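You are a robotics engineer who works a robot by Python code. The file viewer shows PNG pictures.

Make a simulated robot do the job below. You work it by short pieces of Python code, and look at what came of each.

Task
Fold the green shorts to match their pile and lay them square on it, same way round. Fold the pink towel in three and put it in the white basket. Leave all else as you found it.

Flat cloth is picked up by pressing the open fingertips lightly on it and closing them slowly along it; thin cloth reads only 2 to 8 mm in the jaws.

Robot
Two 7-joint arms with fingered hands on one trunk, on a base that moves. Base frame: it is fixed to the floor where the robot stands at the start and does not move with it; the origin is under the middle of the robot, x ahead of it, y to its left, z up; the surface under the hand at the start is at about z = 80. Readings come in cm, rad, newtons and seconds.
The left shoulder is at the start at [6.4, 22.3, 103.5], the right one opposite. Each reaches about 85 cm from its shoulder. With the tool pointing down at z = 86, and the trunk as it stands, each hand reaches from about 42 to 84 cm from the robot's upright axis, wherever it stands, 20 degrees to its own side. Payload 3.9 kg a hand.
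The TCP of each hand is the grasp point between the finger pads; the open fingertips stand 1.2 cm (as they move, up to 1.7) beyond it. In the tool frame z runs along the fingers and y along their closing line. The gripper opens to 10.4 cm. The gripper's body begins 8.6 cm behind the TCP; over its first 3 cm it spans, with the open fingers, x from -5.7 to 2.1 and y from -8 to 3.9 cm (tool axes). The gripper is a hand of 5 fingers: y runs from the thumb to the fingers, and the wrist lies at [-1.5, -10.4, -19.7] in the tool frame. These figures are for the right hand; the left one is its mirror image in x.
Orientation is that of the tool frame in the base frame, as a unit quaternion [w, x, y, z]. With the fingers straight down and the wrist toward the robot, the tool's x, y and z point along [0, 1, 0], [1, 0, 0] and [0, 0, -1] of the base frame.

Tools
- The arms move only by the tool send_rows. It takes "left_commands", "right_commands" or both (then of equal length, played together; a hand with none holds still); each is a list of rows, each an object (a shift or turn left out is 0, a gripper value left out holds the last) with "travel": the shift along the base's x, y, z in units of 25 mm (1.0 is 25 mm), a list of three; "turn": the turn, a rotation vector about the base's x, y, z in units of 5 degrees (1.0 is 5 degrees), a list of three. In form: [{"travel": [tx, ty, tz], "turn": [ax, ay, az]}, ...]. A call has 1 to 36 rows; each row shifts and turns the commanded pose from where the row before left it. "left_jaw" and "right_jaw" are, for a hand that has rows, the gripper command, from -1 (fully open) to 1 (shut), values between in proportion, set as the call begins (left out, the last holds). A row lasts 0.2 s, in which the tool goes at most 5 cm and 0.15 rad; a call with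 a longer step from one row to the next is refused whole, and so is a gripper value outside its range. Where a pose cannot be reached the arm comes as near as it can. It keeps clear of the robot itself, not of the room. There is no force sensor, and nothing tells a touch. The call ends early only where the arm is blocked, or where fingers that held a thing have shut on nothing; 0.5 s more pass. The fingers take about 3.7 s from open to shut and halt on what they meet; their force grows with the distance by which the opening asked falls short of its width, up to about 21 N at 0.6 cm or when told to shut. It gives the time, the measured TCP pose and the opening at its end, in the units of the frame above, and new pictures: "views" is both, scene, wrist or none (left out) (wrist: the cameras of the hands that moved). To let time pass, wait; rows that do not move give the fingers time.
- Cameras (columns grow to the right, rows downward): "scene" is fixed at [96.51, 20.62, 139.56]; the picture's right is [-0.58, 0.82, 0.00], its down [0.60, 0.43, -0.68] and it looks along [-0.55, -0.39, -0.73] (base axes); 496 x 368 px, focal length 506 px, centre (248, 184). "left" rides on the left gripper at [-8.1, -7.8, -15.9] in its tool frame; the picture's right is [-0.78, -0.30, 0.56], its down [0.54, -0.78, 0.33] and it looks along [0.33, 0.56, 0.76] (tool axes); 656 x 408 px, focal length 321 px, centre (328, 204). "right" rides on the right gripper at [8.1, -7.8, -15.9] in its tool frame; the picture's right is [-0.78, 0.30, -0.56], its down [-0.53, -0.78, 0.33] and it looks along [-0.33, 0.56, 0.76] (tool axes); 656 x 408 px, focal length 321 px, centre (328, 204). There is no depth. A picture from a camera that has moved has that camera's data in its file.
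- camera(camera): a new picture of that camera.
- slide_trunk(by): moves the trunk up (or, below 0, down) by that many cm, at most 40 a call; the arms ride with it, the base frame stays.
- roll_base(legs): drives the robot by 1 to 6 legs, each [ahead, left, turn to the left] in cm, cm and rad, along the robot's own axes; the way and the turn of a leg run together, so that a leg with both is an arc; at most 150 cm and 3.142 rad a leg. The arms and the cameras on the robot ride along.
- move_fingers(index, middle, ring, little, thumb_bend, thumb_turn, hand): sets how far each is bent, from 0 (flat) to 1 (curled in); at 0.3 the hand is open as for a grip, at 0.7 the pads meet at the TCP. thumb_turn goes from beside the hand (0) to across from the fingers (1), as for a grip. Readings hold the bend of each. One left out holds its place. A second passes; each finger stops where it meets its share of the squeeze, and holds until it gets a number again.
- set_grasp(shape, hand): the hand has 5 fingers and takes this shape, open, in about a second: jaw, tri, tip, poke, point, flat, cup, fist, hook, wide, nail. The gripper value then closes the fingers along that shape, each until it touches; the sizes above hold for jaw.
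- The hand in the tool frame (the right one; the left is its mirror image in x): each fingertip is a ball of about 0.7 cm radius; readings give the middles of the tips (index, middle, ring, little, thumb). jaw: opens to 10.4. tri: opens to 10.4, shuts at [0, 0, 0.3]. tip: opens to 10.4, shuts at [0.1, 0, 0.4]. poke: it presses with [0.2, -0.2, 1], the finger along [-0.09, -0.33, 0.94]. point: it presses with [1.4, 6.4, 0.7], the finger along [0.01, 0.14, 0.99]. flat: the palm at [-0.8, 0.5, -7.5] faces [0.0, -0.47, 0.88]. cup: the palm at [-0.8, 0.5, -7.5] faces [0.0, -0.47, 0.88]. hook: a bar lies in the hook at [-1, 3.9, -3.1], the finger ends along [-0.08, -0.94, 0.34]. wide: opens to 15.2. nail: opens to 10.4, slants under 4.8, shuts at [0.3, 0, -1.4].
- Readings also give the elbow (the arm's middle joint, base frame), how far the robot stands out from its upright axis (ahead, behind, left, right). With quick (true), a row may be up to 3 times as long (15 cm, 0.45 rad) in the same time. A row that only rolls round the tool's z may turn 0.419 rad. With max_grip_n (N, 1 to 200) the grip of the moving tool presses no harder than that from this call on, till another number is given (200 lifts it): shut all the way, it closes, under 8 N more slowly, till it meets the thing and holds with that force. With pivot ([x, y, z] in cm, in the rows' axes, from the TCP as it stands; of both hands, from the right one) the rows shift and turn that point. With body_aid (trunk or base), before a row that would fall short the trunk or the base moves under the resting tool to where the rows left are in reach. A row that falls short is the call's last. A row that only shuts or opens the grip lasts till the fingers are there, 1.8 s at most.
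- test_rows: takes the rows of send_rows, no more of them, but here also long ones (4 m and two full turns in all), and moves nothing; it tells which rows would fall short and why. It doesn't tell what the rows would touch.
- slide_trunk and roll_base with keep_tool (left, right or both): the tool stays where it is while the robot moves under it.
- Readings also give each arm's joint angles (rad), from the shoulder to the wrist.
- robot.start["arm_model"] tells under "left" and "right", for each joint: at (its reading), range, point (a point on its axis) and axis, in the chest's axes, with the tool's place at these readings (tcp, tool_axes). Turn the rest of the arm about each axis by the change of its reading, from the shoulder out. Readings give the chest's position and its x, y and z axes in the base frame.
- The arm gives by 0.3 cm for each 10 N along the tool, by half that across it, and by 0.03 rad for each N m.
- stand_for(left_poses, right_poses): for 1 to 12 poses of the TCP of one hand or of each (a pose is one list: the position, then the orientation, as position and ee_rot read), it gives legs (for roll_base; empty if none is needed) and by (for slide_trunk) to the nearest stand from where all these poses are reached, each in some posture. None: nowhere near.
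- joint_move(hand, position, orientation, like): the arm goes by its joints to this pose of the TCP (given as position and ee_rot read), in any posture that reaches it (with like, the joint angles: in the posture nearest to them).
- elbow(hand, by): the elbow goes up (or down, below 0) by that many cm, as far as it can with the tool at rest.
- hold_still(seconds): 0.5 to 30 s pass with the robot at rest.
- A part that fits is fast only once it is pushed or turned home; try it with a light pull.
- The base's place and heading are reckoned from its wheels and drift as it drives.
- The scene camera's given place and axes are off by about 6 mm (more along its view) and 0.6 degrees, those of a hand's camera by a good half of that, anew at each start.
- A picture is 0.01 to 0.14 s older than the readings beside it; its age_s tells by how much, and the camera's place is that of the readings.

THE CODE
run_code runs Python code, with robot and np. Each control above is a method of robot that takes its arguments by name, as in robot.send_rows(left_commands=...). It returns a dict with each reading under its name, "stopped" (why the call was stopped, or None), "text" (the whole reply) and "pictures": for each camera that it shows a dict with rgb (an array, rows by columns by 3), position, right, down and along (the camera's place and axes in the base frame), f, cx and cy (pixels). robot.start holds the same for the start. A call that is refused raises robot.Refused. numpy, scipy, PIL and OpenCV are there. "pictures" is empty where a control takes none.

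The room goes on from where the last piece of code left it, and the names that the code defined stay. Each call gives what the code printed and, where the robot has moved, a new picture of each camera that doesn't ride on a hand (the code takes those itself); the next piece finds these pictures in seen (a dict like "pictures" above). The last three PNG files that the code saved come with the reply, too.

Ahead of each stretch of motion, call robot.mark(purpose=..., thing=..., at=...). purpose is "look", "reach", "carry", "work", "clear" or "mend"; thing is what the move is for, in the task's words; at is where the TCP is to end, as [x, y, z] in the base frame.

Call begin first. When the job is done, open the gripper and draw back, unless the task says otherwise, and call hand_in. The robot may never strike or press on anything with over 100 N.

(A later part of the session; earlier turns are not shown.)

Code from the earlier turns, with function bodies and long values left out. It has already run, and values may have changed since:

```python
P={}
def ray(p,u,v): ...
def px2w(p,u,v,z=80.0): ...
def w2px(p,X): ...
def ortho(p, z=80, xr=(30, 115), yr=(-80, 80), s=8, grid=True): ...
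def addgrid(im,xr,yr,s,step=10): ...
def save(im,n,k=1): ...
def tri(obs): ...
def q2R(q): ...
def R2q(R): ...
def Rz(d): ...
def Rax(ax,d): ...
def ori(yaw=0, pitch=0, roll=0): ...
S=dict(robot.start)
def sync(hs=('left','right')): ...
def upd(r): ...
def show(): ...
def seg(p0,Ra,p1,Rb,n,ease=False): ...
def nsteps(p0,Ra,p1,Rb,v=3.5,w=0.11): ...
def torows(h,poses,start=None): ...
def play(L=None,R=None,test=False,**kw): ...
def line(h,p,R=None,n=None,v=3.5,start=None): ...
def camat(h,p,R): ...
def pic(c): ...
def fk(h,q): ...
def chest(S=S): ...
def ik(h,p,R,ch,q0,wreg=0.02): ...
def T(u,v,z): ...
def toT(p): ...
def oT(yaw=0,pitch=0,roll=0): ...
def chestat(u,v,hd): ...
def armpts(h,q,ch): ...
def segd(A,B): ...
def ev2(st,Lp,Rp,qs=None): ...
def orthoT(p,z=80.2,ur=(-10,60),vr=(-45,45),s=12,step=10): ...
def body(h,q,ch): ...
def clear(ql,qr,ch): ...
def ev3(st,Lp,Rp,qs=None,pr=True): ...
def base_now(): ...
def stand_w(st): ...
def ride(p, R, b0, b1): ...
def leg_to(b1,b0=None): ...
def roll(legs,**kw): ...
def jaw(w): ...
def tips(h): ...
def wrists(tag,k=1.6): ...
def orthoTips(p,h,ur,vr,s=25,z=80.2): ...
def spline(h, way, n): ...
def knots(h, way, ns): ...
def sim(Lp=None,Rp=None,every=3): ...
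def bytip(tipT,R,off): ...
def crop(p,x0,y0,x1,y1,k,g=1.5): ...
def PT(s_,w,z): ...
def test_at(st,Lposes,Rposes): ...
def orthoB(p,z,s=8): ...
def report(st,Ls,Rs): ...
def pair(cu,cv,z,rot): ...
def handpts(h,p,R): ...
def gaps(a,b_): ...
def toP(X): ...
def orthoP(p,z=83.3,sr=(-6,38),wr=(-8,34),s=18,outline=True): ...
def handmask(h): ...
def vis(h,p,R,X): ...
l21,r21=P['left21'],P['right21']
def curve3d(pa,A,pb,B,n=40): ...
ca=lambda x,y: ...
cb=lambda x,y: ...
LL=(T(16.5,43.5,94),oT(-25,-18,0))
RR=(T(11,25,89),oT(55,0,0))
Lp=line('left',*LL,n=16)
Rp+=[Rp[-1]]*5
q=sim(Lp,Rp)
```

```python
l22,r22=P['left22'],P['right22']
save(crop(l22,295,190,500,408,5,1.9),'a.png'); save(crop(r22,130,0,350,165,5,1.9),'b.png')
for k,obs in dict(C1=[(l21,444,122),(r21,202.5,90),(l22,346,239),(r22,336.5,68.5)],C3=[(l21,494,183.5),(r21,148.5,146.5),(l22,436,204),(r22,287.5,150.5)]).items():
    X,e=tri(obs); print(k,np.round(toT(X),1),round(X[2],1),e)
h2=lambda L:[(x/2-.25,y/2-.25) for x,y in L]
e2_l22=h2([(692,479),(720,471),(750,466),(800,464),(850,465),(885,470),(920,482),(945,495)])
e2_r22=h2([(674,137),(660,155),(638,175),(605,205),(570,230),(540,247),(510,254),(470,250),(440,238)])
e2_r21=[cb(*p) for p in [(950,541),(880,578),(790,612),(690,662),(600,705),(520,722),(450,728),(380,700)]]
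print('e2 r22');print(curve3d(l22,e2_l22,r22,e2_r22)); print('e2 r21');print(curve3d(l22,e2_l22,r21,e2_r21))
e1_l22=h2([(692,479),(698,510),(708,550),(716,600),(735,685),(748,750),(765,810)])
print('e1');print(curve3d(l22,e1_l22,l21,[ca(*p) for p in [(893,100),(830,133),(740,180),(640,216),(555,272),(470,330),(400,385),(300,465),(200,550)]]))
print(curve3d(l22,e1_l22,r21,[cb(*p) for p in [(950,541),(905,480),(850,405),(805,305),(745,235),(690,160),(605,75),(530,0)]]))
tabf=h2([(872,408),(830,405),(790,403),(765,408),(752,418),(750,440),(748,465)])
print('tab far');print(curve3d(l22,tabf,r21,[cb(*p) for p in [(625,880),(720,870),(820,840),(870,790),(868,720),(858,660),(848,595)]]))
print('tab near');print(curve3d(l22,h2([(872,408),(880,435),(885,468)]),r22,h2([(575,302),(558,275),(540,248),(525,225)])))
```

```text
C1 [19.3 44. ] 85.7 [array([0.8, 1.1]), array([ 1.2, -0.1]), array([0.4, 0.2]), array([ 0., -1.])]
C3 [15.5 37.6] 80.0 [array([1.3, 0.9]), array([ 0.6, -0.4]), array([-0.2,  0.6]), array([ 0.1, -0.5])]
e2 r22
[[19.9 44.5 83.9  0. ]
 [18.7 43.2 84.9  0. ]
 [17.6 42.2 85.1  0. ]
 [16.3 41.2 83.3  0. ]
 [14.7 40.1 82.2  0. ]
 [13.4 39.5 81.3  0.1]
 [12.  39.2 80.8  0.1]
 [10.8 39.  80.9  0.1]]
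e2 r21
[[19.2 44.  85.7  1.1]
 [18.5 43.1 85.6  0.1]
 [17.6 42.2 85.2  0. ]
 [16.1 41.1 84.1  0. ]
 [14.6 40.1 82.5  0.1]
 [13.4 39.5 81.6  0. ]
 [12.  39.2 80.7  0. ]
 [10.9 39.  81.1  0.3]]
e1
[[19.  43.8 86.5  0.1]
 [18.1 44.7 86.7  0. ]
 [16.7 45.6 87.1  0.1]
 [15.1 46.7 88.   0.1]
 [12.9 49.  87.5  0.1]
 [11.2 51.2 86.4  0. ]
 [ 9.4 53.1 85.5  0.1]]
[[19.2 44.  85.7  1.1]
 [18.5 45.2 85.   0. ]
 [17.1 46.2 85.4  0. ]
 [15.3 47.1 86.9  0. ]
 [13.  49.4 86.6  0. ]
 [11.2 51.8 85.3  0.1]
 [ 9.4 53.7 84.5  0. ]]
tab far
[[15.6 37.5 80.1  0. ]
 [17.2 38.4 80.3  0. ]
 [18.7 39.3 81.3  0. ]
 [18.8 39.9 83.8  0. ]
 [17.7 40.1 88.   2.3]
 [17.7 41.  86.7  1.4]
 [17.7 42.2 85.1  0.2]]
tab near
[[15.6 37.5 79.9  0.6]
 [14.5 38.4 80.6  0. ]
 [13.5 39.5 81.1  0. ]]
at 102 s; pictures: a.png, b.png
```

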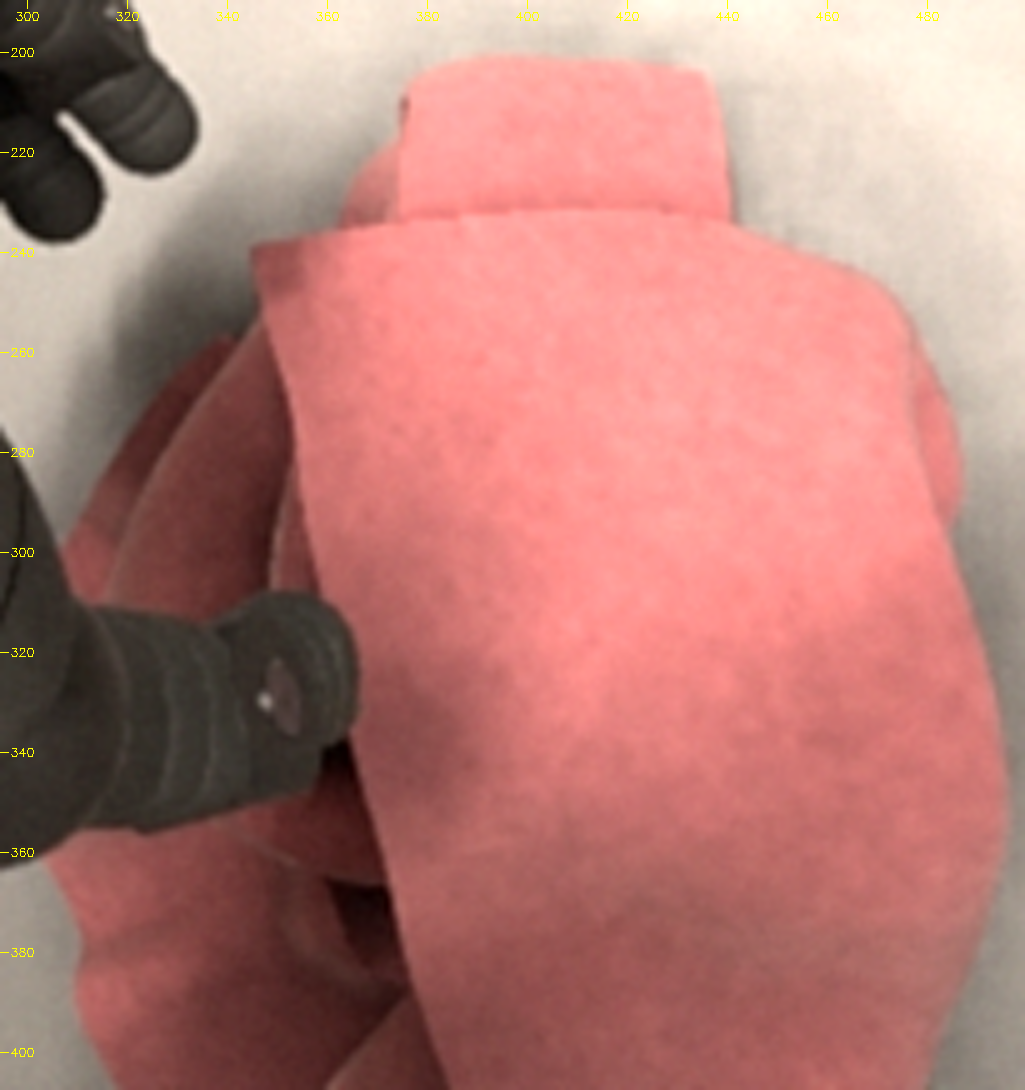

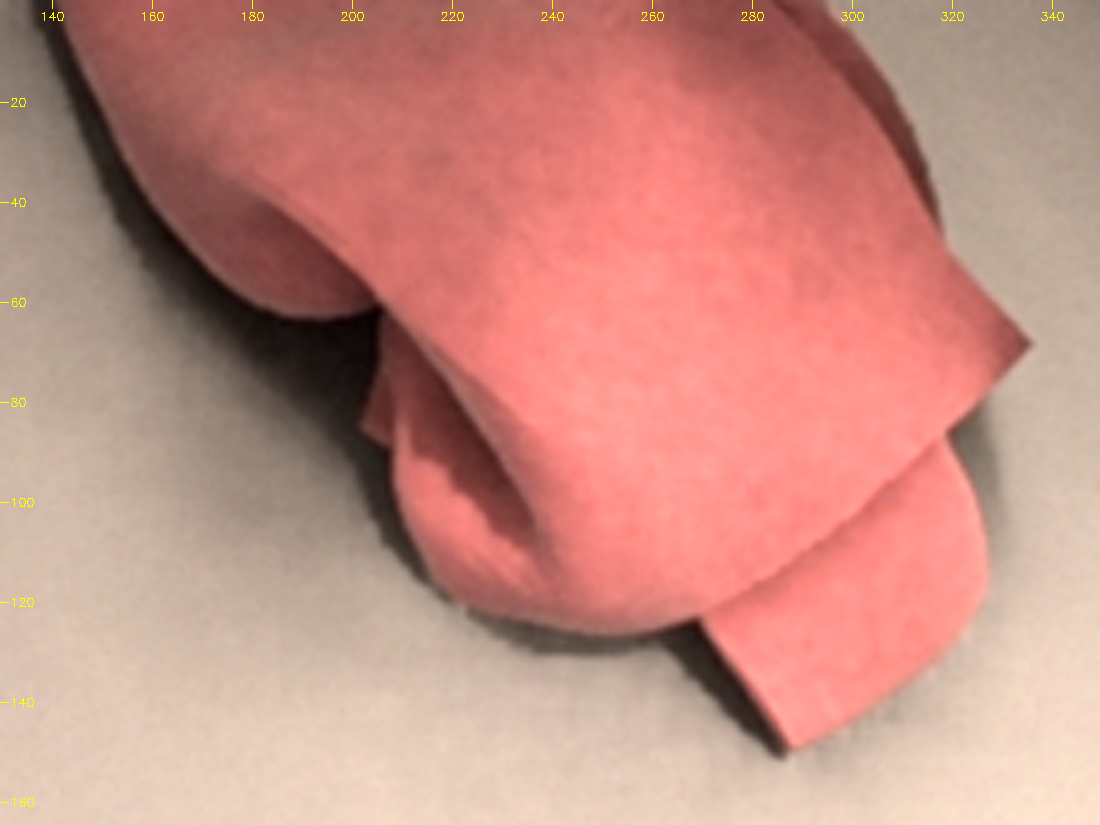

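```python
oC=oT(14,-28,0); gC=T(17.1,44.4,86.3)
Lw=[(gC+T(1.0,0.3,3.5)-T(0,0,0),oT(8,-27,0)),(gC,oC)]
Lp=knots('left',Lw,[6,5]); t=play(Lp,test=True); q=sim(Lp,None); print(q)
if 'every row' in t['text']:
    robot.mark(purpose='reach',thing='pink towel',at=[float(x) for x in gC])
    r=play(Lp); show(); print(tips('left'))
    for c in ('left','right'): P[c+'23']=pic(c)
    save(crop(P['left23'],240,130,520,408,4,2.0),'a.png'); save(crop(P['right23'],130,0,420,180,4,2.0),'b.png')
```

```text
every row is in reach
left fingertips at the last pose, as now bent (base frame): [[77.4, 39.3, 84.2], [77.3, 41.0, 84.3], [77.5, 42.6, 84.6], [78.3, 44.1, 85.6], [71.2, 39.9, 87.6]]
2  l err 0.0 elb [-14.  44. 109.] wr [ 16.  46. 114.] clr 10.3
5  l err 0.0 elb [-12.  43. 109.] wr [ 18.  46. 112.] clr 10.4
8  l err 0.0 elb [-13.  43. 108.] wr [ 17.  46. 110.] clr 9.6
10  l err 0.0 elb [-13.  44. 107.] wr [ 17.  46. 109.] clr 8.9
{'left': array([ 1.89365975,  0.32109368, -1.68050042,  0.81551796,  1.66706334,
       -1.45526201,  0.25938885]), 'right': array([ 1.688,  0.382, -1.309,  1.873,  1.042, -1.445,  0.965])}
t 104.4 stopped None base [15.43, 7.98, 0.24] chest [17.84, 8.61, 104.15] trunk [-16.0, 23.1]
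left [74.46, 39.92, 86.26] cmd [74.46 39.78 86.3 ] rot err 0.002 w 5.4 q [1.892, 0.335, -1.674, 0.838, 1.658, -1.454, 0.271] elb [44.4, 47.1, 107.4]
right [63.97, 22.5, 88.93] cmd [63.97 22.36 89.  ] rot err 0.005 w 5.01 q [1.684, 0.382, -1.311, 1.871, 1.04, -1.442, 0.965] elb [59.3, -15.0, 101.6]
[[19.99 44.66 84.28]
 [19.55 46.35 84.27]
 [19.45 47.95 84.61]
 [19.69 49.61 85.58]
 [13.94 43.78 87.56]]
at 104 s; pictures: scene, a.png, b.png
```

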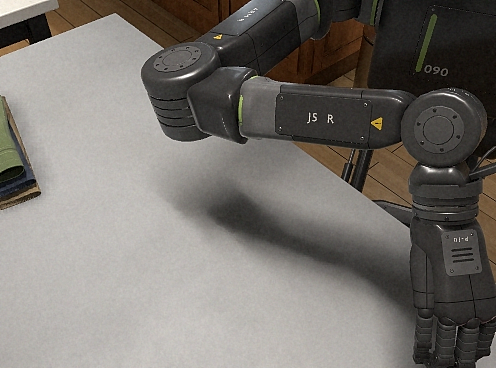

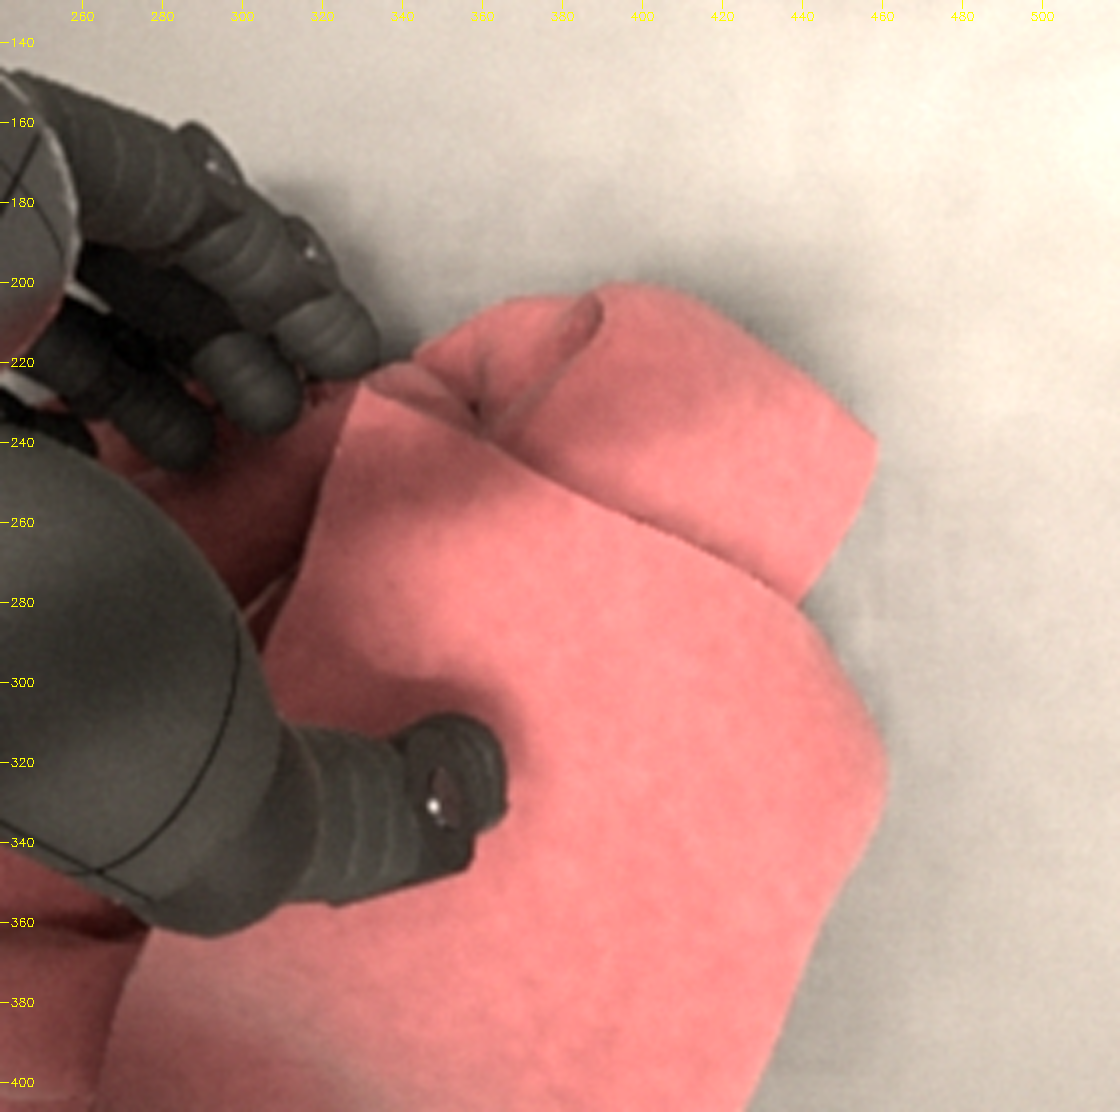

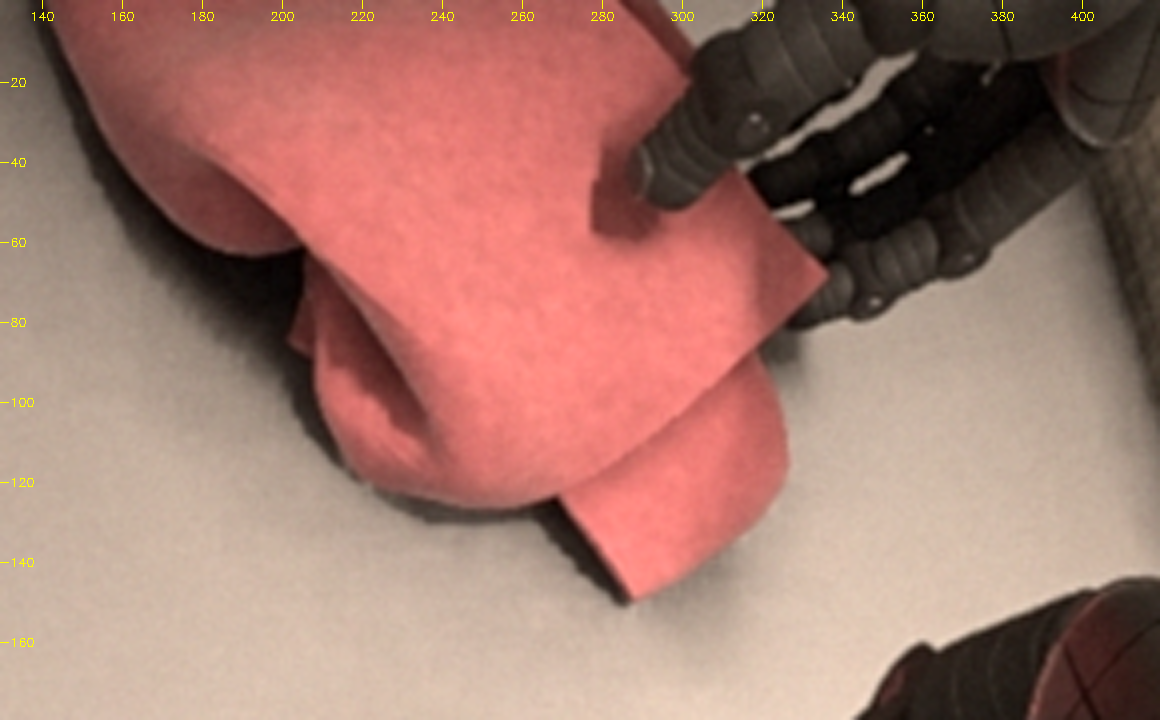

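```python
g2=T(16.9,44.2,86.7)
robot.mark(purpose='work',thing='pink towel',at=[float(x) for x in g2])
Lp=knots('left',[(g2,oC)],[8]); r=play(Lp+[Lp[-1]]*2,left_jaw=1); show(); print(S['left_fingertips'])
P['left24']=pic('left'); save(crop(P['left24'],240,130,520,408,3,2.0),'c.png')
Lp=knots('left',[(T(15,44,94),oT(5,-15,0))],[6]); r=play(Lp); show(); print(S['left_fingertips'])
wrists('25',1.8)
```

```text
t 108.9 stopped None base [15.43, 7.98, 0.24] chest [17.85, 8.59, 104.15] trunk [-16.0, 23.1]
left [74.24, 39.77, 86.59] cmd [74.22 39.64 86.7 ] rot err 0.002 w 0.0 q [1.897, 0.342, -1.672, 0.857, 1.658, -1.459, 0.281] elb [44.3, 47.3, 107.6]
right [63.98, 22.49, 88.93] cmd [63.97 22.36 89.  ] rot err 0.006 w 5.01 q [1.684, 0.382, -1.311, 1.871, 1.04, -1.442, 0.965] elb [59.3, -15.0, 101.6]
[[-0.74, 0.25, 0.32], [0.98, 0.14, 0.48], [2.71, -0.05, 0.04], [4.16, 0.24, -1.21], [-0.04, -0.91, 0.24]]
t 111.3 stopped None base [15.43, 7.98, 0.24] chest [17.85, 8.62, 104.11] trunk [-16.0, 23.1]
left [72.27, 39.96, 93.96] cmd [72.33 39.89 94.  ] rot err 0.004 w 0.0 q [2.018, 0.56, -1.611, 1.227, 1.637, -1.365, 0.29] elb [39.5, 52.9, 110.7]
right [63.97, 22.51, 88.93] cmd [63.97 22.36 89.  ] rot err 0.005 w 5.01 q [1.686, 0.382, -1.309, 1.871, 1.04, -1.443, 0.965] elb [59.3, -15.0, 101.6]
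[[-0.74, 0.25, 0.32], [0.98, 0.14, 0.48], [2.71, -0.05, 0.04], [4.16, 0.24, -1.21], [-0.04, -0.91, 0.24]]
at 112 s; pictures: scene, c.png, a.png, b.png
```

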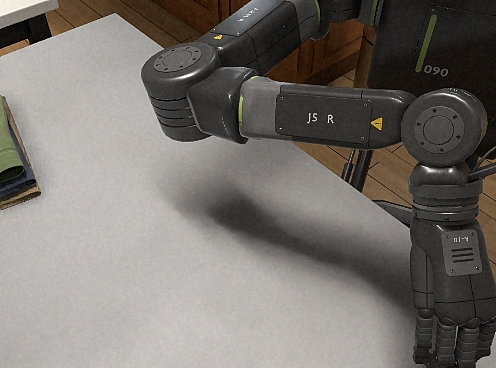

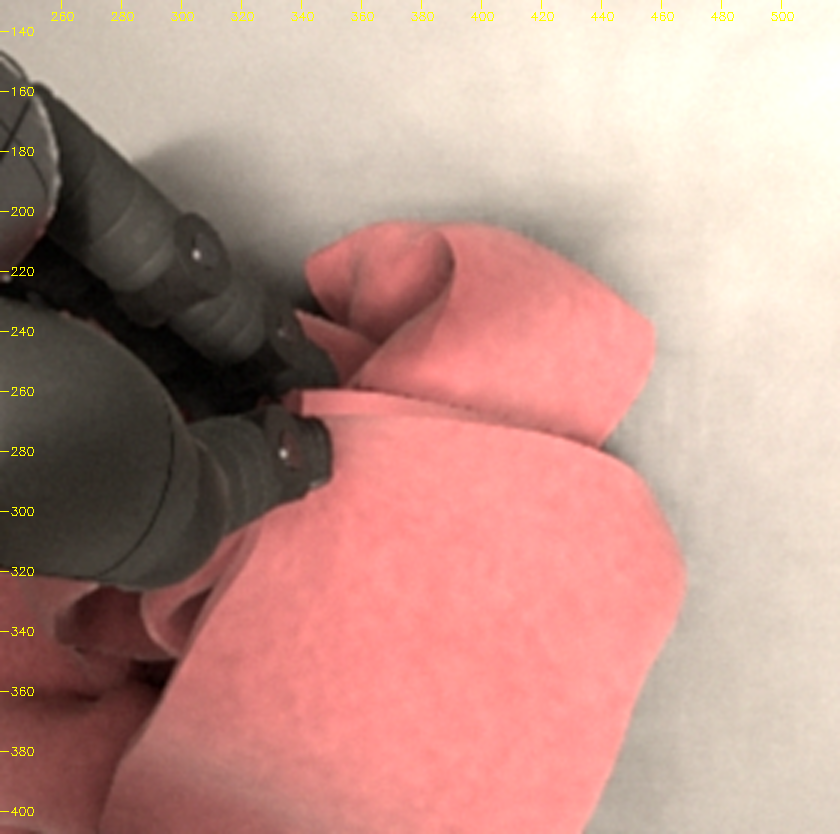

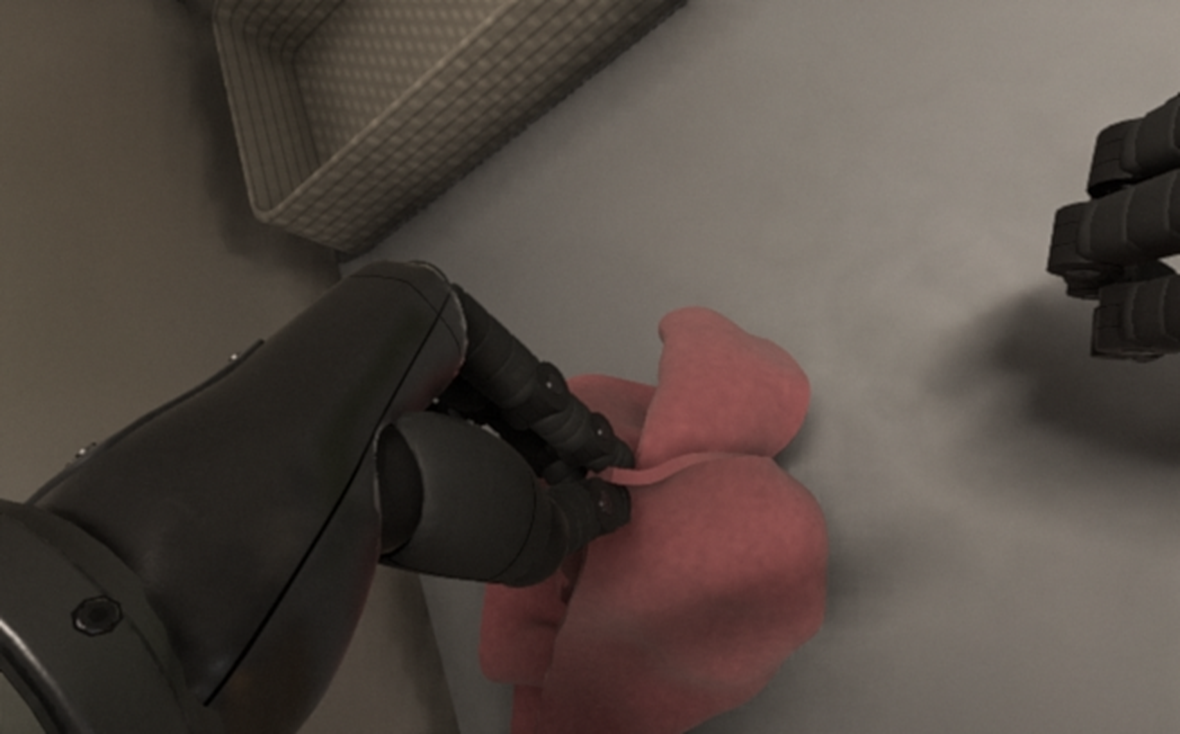

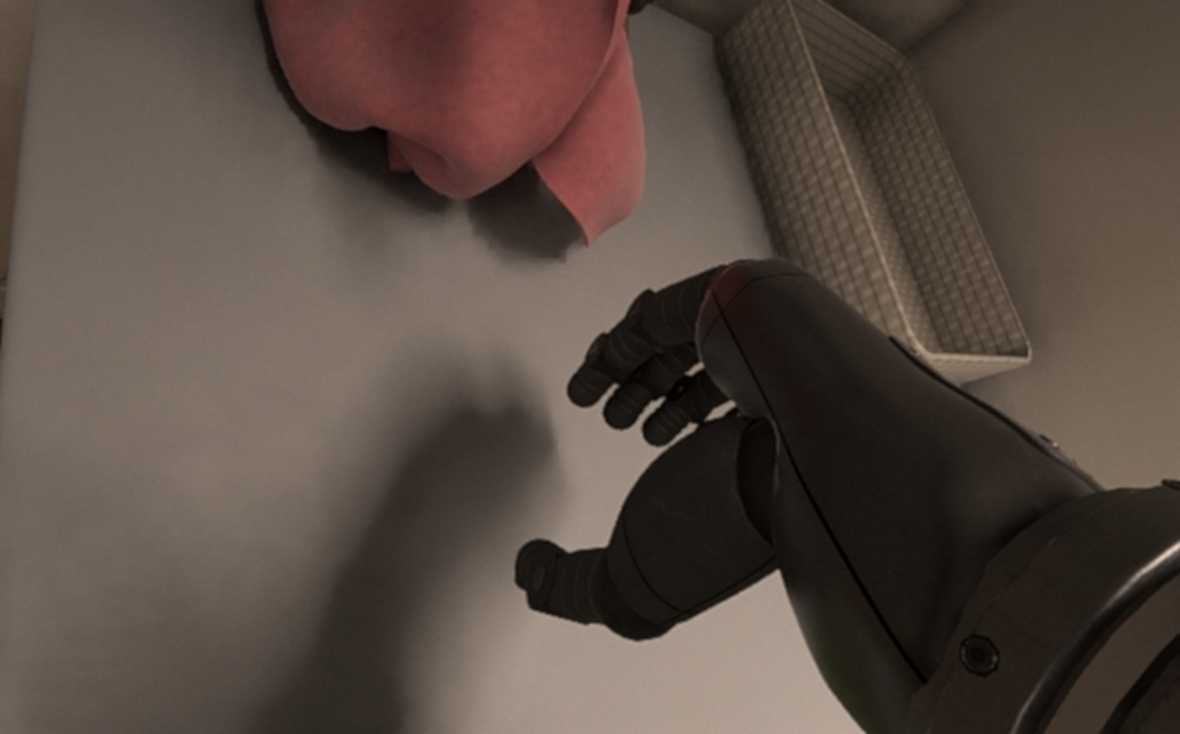

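```python
XX=np.array([T(u,v,z) for u in (7,14,21) for v in (23,30,37) for z in (81,88,95,102,109)])
ch=chest(); res=[]
for u in (8,16,24,32):
  for v in (0,8,14):
    for z in (92,98,104):
      for yaw in (40,60,80,100):
        for pt in (15,35,55):
            res.append((round(float(vis('right',T(u,v,z),oT(yaw,pt,0),XX)),2),u,v,z,yaw,pt))
res.sort(reverse=True)
qr=np.array(S['right_joint angles'])
for x in res[:16]:
    q,e=ik('right',T(*x[1:4]),oT(x[4],x[5],0),ch,qr); A=armpts('right',q,ch); print(x,'err %.1f'%e,'elbow',np.round(np.r_[toT(A[1]),A[1][2]]),np.round(q,1))
```

```text
(1.0, 32, 0, 104, 100, 55) err 0.0 elbow [ 11. -30.  94.] [ 1.2  0.9 -0.3  1.2  2.4 -1.4 -1.1]
(1.0, 32, 0, 98, 100, 55) err 0.0 elbow [ 10. -30.  90.] [ 1.1  0.8 -0.3  1.2  2.4 -1.4 -1.2]
(1.0, 24, 14, 104, 100, 35) err 0.0 elbow [ 14. -28. 100.] [ 1.6  0.8 -0.9  1.5  2.2 -1.1 -0.7]
(1.0, 24, 8, 104, 100, 55) err 0.0 elbow [  9. -36. 107.] [ 2.   1.2 -1.8  1.6  0.2  0.8  1.5]
(1.0, 24, 8, 104, 100, 35) err 0.0 elbow [ 12. -31.  99.] [ 1.4  0.9 -0.7  1.6  2.2 -1.2 -0.7]
(1.0, 24, 8, 98, 100, 55) err 0.0 elbow [ 10. -36. 104.] [ 1.8  1.2 -1.8  1.6  0.2  0.8  1.4]
(1.0, 24, 0, 104, 100, 55) err 0.0 elbow [  7. -38.  95.] [ 1.   1.1 -0.4  1.6  2.6 -1.1 -1.1]
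(1.0, 24, 0, 104, 100, 35) err 0.0 elbow [ 10. -34.  96.] [ 1.2  1.  -0.4  1.6  2.2 -1.4 -0.7]
(1.0, 24, 0, 98, 100, 55) err 0.0 elbow [  6. -39.  94.] [ 0.9  1.2 -0.5  1.6  2.7 -1.1 -1.3]
(1.0, 24, 0, 92, 100, 55) err 0.0 elbow [  5. -40.  97.] [ 1.   1.3 -0.9  1.6 -0.1  1.   1.5]
(1.0, 16, 0, 104, 80, 55) err 0.0 elbow [ -3. -47. 105.] [ 1.3  1.7 -1.1  2.2  0.1  0.4  1.6]
(1.0, 16, 0, 104, 80, 35) err 0.0 elbow [  0. -45. 104.] [ 1.7  1.5 -1.1  2.2  2.2 -0.7 -0.4]
(1.0, 16, 0, 98, 80, 55) err 0.0 elbow [ -3. -47. 104.] [ 1.4  1.7 -1.3  2.2  0.4  0.4  1.2]
(1.0, 16, 0, 92, 80, 55) err 0.0 elbow [ -2. -46. 103.] [ 1.4  1.6 -1.6  2.2  0.6  0.5  0.8]
(1.0, 8, 0, 104, 60, 55) err 5.4 elbow [ -7. -49. 102.] [ 2.   1.8 -1.6  2.5  2.  -0.2 -0.2]
(1.0, 8, 0, 98, 60, 55) err 5.5 elbow [ -4. -42. 121.] [ 0.2  2.2 -0.6  2.5  1.5  0.9  0.1]
at 112 s; pictures: none, as the robot has not moved
```

```python
Lw=[(T(15,41,102),oT(5,-5,0)),(T(15,31,109),oT(0,5,0))]
Rw=[(T(15,17,95),oT(70,12,0)),(T(21,9,100),oT(88,28,0))]
Lp,Rp=knots('left',Lw,[6,8]),knots('right',Rw,[6,8])
print(vis('right',*Rw[-1],XX))
t=play(Lp,Rp,test=True); q=sim(Lp,Rp); print(q)
if 'every row' in t['text']:
    robot.mark(purpose='work',thing='pink towel',at=[float(x) for x in Lw[-1][0]])
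    r=play(Lp,Rp); show(); print(toT(S['left_elbow']))
    wrists('26',1.8)
```

```text
0.9333333333333333
every row is in reach
left fingertips at the last pose, as now bent (base frame): [[69.3, 26.6, 108.6], [69.6, 28.3, 108.5], [69.9, 30.0, 108.8], [70.3, 31.4, 110.1], [68.4, 27.5, 108.6]]
right fingertips at the last pose, as now bent (base frame): [[70.2, 7.6, 101.1], [71.8, 7.1, 101.2], [73.5, 6.6, 101.5], [74.7, 5.8, 102.7], [69.2, 1.9, 98.1]]
2  l err 0.0 elb [-21.  49. 112.] wr [  8.  44. 120.] r err 0.0 elb [ 16. -19. 102.] wr [  9.   9. 111.] clr 13.8
5  l err 0.0 elb [-22.  49. 114.] wr [  6.  42. 123.] r err 0.0 elb [ 15. -25. 101.] wr [ 12.   3. 112.] clr 16.8
8  l err 0.0 elb [-22.  49. 115.] wr [  5.  39. 125.] r err 0.0 elb [ 13. -30. 101.] wr [ 15.  -2. 113.] clr 19.0
11  l err 0.0 elb [-22.  48. 116.] wr [  4.  35. 127.] r err 0.0 elb [ 11. -33. 100.] wr [ 19.  -7. 113.] clr 18.6
13  l err 0.0 elb [-21.  47. 117.] wr [  3.  33. 128.] r err 0.0 elb [ 11. -34.  99.] wr [ 22. -10. 113.] clr 17.7
{'left': array([ 2.23969974,  0.52573409, -1.48026557,  1.52713571,  1.57606813,
       -1.29519032,  0.60243785]), 'right': array([ 1.41090081,  1.04895444, -0.81482346,  1.8662303 ,  1.8803944 ,
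       -0.9627525 , -0.3455836 ])}
t 116.0 stopped None base [15.43, 7.98, 0.24] chest [17.8, 8.45, 104.11] trunk [-16.0, 23.1]
left [69.23, 27.36, 108.96] cmd [ 69.27  27.25 109.  ] rot err 0.006 w 0.0 q [2.241, 0.538, -1.477, 1.538, 1.58, -1.295, 0.607] elb [37.5, 51.8, 117.1]
right [69.98, 4.44, 99.92] cmd [ 69.93   4.46 100.  ] rot err 0.007 w 5.01 q [1.445, 1.059, -0.859, 1.869, 1.899, -0.944, -0.349] elb [49.7, -35.3, 99.3]
[-21.64993299  47.38789826]
at 116 s; pictures: scene, a.png, b.png
```

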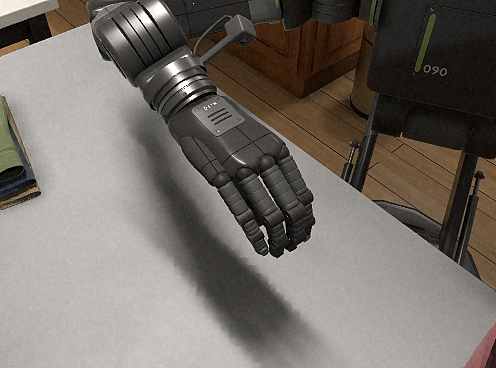

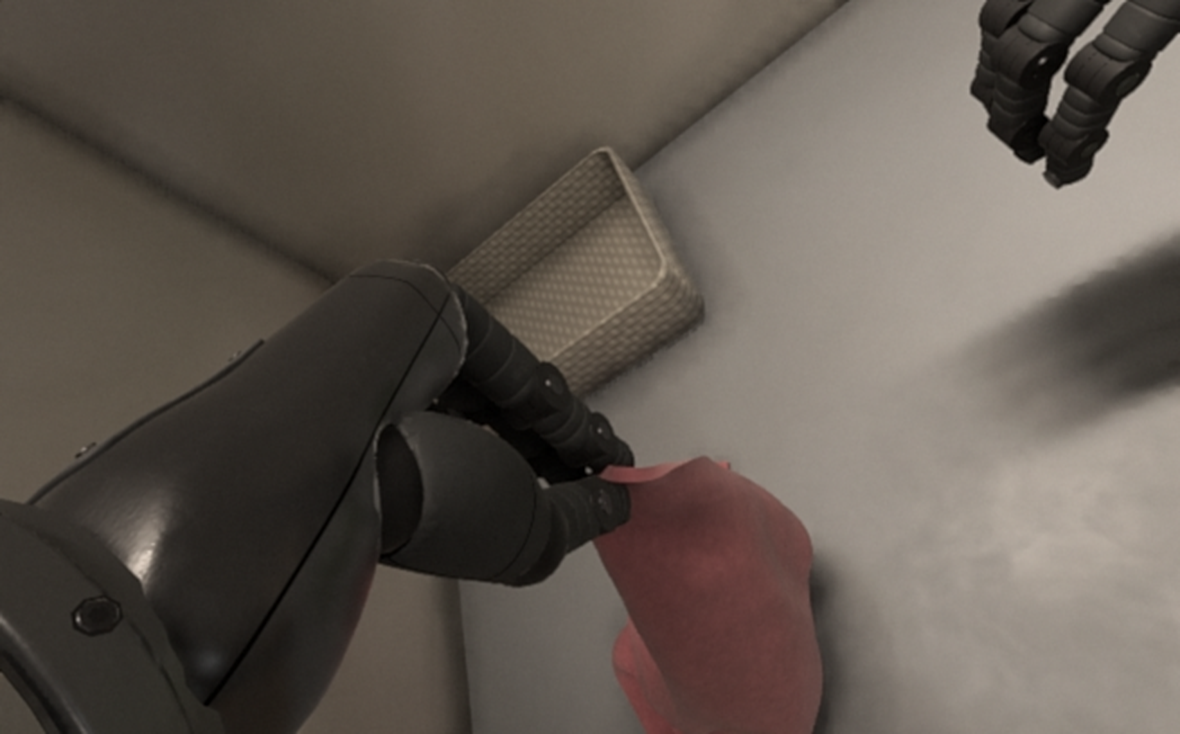

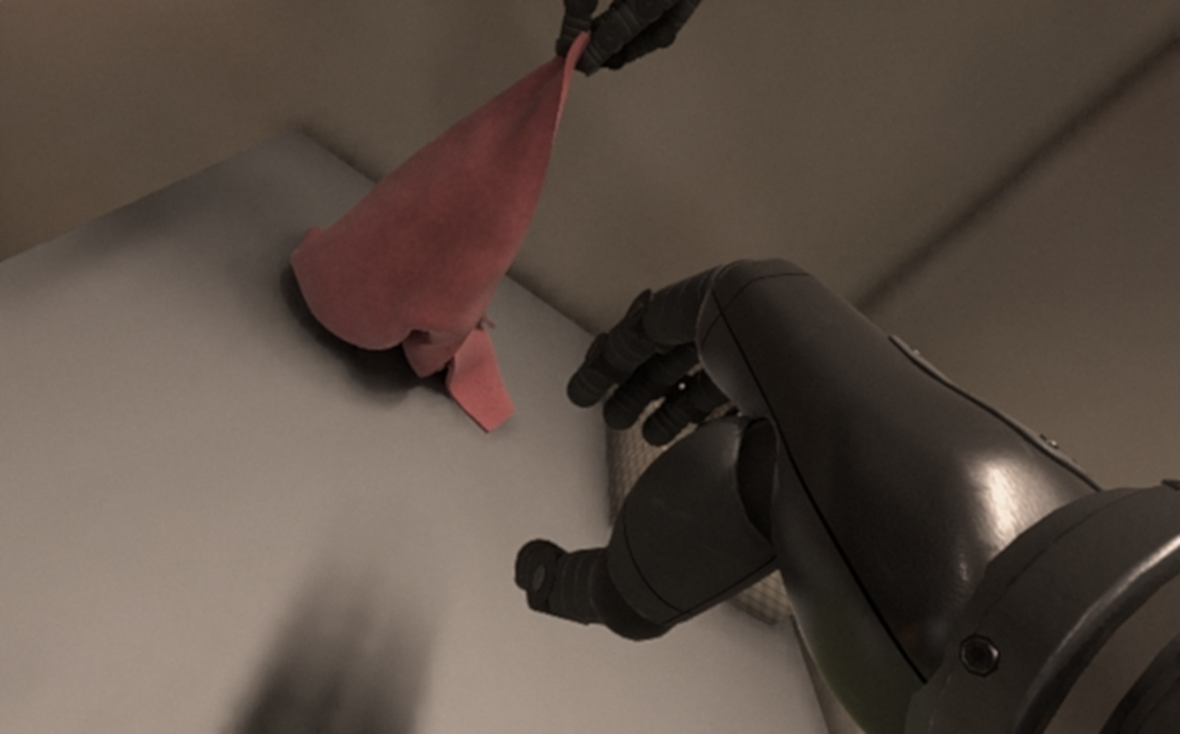

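```python
save(crop(P['right26'],150,100,310,250,7,2.2),'a.png')
for uv in [(488/1.8,433/1.8),(515/1.8,412/1.8),(420/1.8,378/1.8),(495/1.8,327/1.8),(360/1.8,348/1.8),(292/1.8,260/1.8)]: print(toT(px2w(P['right26'],*uv,80.4)))
```

```text
[26.61613444 33.62596833]
[28.95142421 38.43770225]
[19.48998263 35.6192904 ]
[25.06426386 50.58555562]
[14.15380205 35.0993444 ]
[ 5.97097024 41.04064322]
at 116 s; pictures: a.png
```

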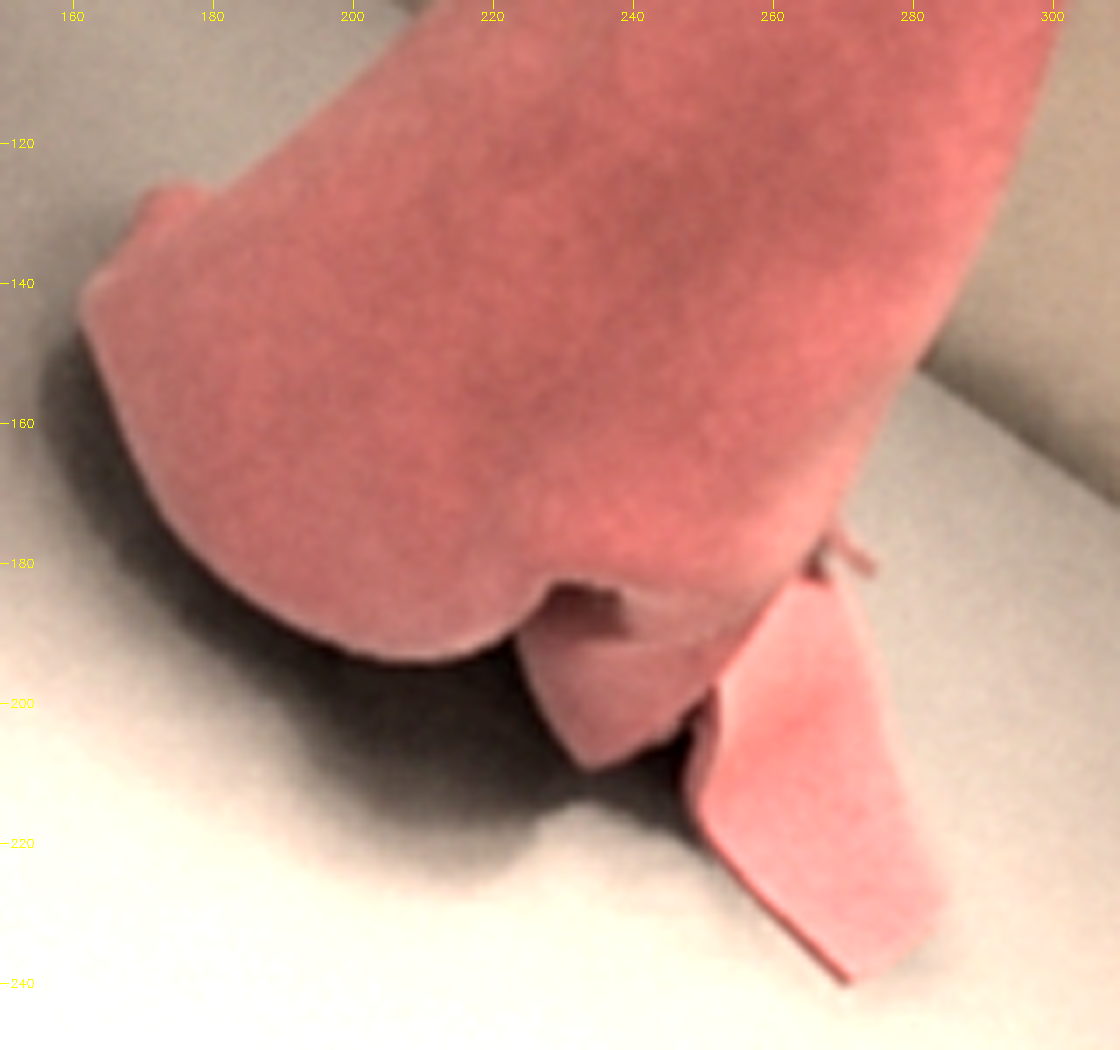

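```python
XX=np.array([T(u,v,z) for u in (12,18,24) for v in (18,24,30) for z in (90,95,100)])
ch=chest(); qr=np.array(S['right_joint angles'])
for pos in [(17,6,100),(15,4,98),(20,6,102)]:
  for yaw,pt,rl in [(30,0,45),(20,0,55),(40,10,40),(50,15,30),(10,0,60)]:
    R=oT(yaw,pt,rl); q,e=ik('right',T(*pos),R,ch,qr); A=armpts('right',q,ch)
    print(pos,yaw,pt,rl,'vis %.2f err %.1f'%(vis('right',T(*pos),R,XX),e),'elbow',np.round(np.r_[toT(A[1]),A[1][2]]),np.round(q,1))
print(w2px(seen['scene'],np.array([T(18,22,95),T(18,18,95),T(18,14,95),T(18,10,100),T(18,22,82),T(25,20,95),T(25,15,95)])))
```

```text
(17, 6, 100) 30 0 45 vis 1.00 err 0.0 elbow [  8. -39. 101.] [ 1.5  1.2 -0.9  2.1  1.6 -1.   1.1]
(17, 6, 100) 20 0 55 vis 1.00 err 0.0 elbow [  5. -41. 101.] [ 1.3  1.3 -0.9  2.2  1.5 -0.8  1.4]
(17, 6, 100) 40 10 40 vis 0.96 err 0.0 elbow [  7. -40. 101.] [ 1.5  1.3 -0.9  2.1  1.7 -0.9  0.8]
(17, 6, 100) 50 15 30 vis 0.93 err 0.0 elbow [  8. -39. 101.] [ 1.5  1.2 -0.9  2.1  1.7 -0.9  0.6]
(17, 6, 100) 10 0 60 vis 1.00 err 0.0 elbow [  4. -42. 100.] [ 1.2  1.4 -0.7  2.4  1.1 -0.8  1.8]
(15, 4, 98) 30 0 45 vis 1.00 err 0.0 elbow [  5. -42. 102.] [ 1.4  1.4 -0.9  2.2  1.6 -0.9  1.1]
(15, 4, 98) 20 0 55 vis 1.00 err 0.0 elbow [  2. -44. 102.] [ 1.3  1.5 -0.9  2.3  1.5 -0.7  1.4]
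(15, 4, 98) 40 10 40 vis 0.96 err 0.0 elbow [  4. -42. 102.] [ 1.4  1.4 -0.9  2.2  1.7 -0.8  0.8]
(15, 4, 98) 50 15 30 vis 0.96 err 0.0 elbow [  5. -41. 101.] [ 1.4  1.3 -0.9  2.2  1.7 -0.9  0.5]
(15, 4, 98) 10 0 60 vis 1.00 err 0.0 elbow [  1. -45. 103.] [ 1.2  1.5 -0.9  2.5  1.1 -0.7  1.9]
(20, 6, 102) 30 0 45 vis 1.00 err 0.0 elbow [  9. -38. 102.] [ 1.5  1.2 -0.9  2.   1.7 -1.   1. ]
(20, 6, 102) 20 0 55 vis 1.00 err 0.0 elbow [  7. -40. 101.] [ 1.4  1.3 -0.9  2.1  1.5 -0.9  1.3]
(20, 6, 102) 40 10 40 vis 1.00 err 0.0 elbow [  8. -38. 101.] [ 1.5  1.2 -0.9  2.   1.8 -1.   0.7]
(20, 6, 102) 50 15 30 vis 1.00 err 0.0 elbow [  9. -37. 101.] [ 1.5  1.2 -0.9  2.   1.8 -1.   0.5]
(20, 6, 102) 10 0 60 vis 1.00 err 0.0 elbow [  6. -41. 100.] [ 1.3  1.3 -0.7  2.2  1.2 -0.8  1.7]
[[383.82618616 322.19273036]
 [352.04767871 294.40440871]
 [322.74855616 268.78415443]
 [299.08283666 215.78586322]
 [361.47899356 376.41567624]
 [318.04978082 353.10802703]
 [280.48819022 315.6304205 ]]
at 116 s; pictures: none, as the robot has not moved
```

```python
Lw=[(T(17,28,117),oT(-25,12,0)),(T(18,26,122),oT(-58,20,0))]
Rw=[(T(18,4,100),oT(25,0,52))]
Lp=knots('left',Lw,[7,9]); Rp=line('right',*Rw[0],n=16)
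t=play(Lp,Rp,test=True); q=sim(Lp,Rp); print(q)
if 'every row' in t['text']:
    robot.mark(purpose='work',thing='pink towel',at=[float(x) for x in Lw[-1][0]])
    r=play(Lp,Rp); show(); print(toT(S['left_elbow']))
    wrists('27',1.8); P['s27']=pic('scene')
```

```text
every row is in reach
left fingertips at the last pose, as now bent (base frame): [[70.4, 21.2, 121.6], [72.0, 21.8, 121.5], [73.6, 22.6, 121.8], [74.9, 23.3, 123.1], [70.8, 22.5, 121.4]]
right fingertips at the last pose, as now bent (base frame): [[68.9, 1.7, 100.2], [69.1, 0.6, 98.9], [69.5, -0.7, 97.8], [70.0, -2.4, 97.4], [62.6, 0.0, 99.8]]
2  l err 0.0 elb [-20.  46. 117.] wr [  3.  34. 131.] r err 0.0 elb [ 10. -36. 100.] wr [ 21. -10. 112.] clr 18.6
5  l err 0.0 elb [-19.  45. 117.] wr [  4.  35. 134.] r err 0.0 elb [  9. -37. 100.] wr [ 20. -12. 112.] clr 20.6
8  l err 0.0 elb [-18.  44. 117.] wr [  6.  37. 135.] r err 0.0 elb [  7. -39. 101.] wr [ 18. -13. 111.] clr 23.2
11  l err 0.0 elb [-16.  42. 117.] wr [  7.  39. 136.] r err 0.0 elb [  6. -41. 101.] wr [ 17. -14. 111.] clr 25.7
14  l err 0.0 elb [-14.  40. 118.] wr [ 10.  40. 137.] r err 0.0 elb [  5. -42. 102.] wr [ 16. -15. 111.] clr 27.5
15  l err 0.0 elb [-13.  38. 118.] wr [ 10.  41. 137.] r err 0.0 elb [  4. -42. 102.] wr [ 15. -15. 111.] clr 27.4
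{'left': array([ 2.19774435,  0.14972782, -1.03118173,  0.57782816,  2.10647275,
       -1.58563911, -0.72727022]), 'right': array([ 1.43834173,  1.37591122, -0.94446029,  2.15028391,  1.6849532 ,
       -0.80661785,  1.13835119])}
t 120.0 stopped None base [15.43, 7.98, 0.24] chest [17.77, 8.39, 104.19] trunk [-16.0, 23.1]
left [71.05, 21.76, 121.94] cmd [ 71.01  21.69 122.  ] rot err 0.008 w 0.0 q [2.192, 0.157, -1.021, 0.592, 2.1, -1.59, -0.716] elb [43.6, 41.3, 118.2]
right [65.91, 0.33, 99.92] cmd [ 65.84   0.31 100.  ] rot err 0.002 w 5.01 q [1.421, 1.375, -0.925, 2.157, 1.677, -0.81, 1.147] elb [41.8, -41.3, 102.0]
[-13.2519787   38.61667464]
at 120 s; pictures: scene, a.png, b.png
```

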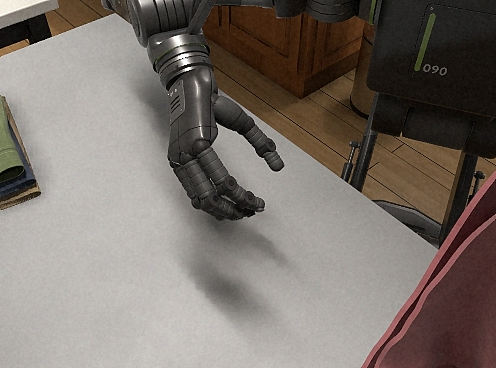

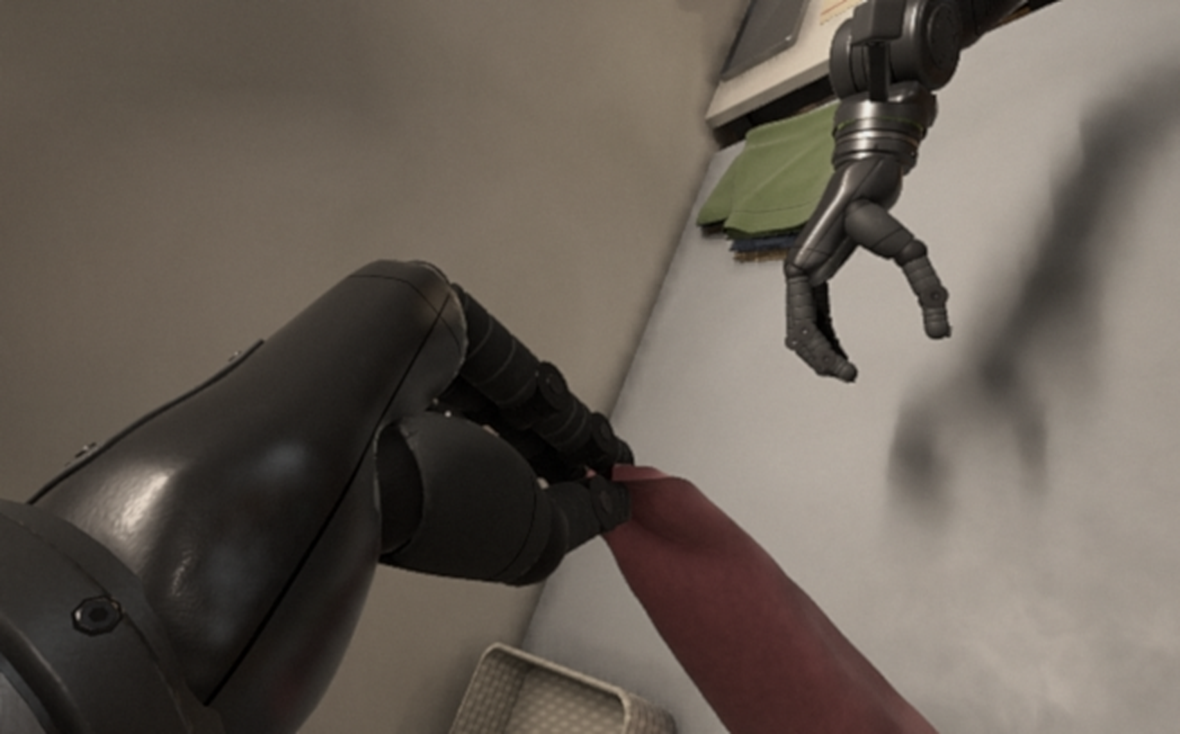

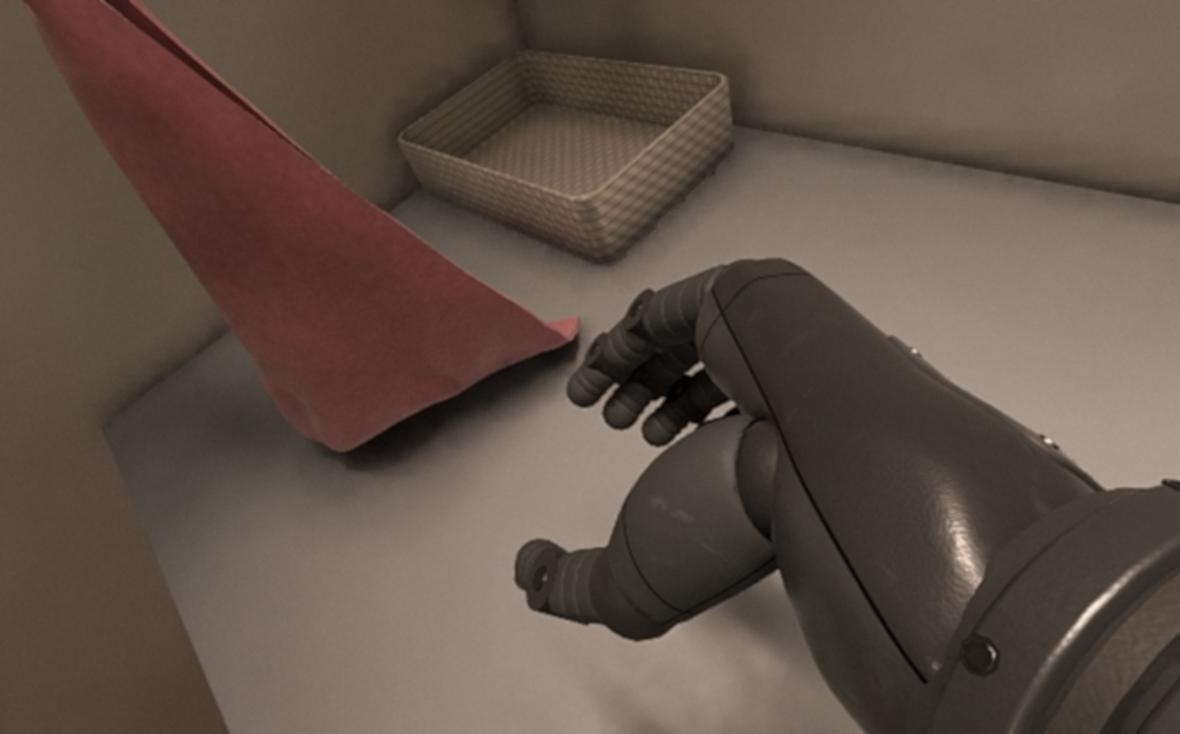

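```python
r27,s27=P['right27'],P['s27']
save(crop(r27,90,60,340,270,5,2.3),'a.png'); save(crop(s27,340,150,496,368,5,1.8),'b.png'); save(crop(r27,0,0,220,140,5,2.8),'c.png')
for uv in [(579,318),(578,340),(460,395),(345,453),(300,435)]: print(toT(px2w(r27,uv[0]/1.8,uv[1]/1.8,80.5)))
```

```text
[34.41064369 27.61156817]
[32.36217112 25.78982169]
[22.21187265 31.03994403]
[12.1912419  35.66473335]
[10.48212031 41.76161307]
at 120 s; pictures: a.png, b.png, c.png
```

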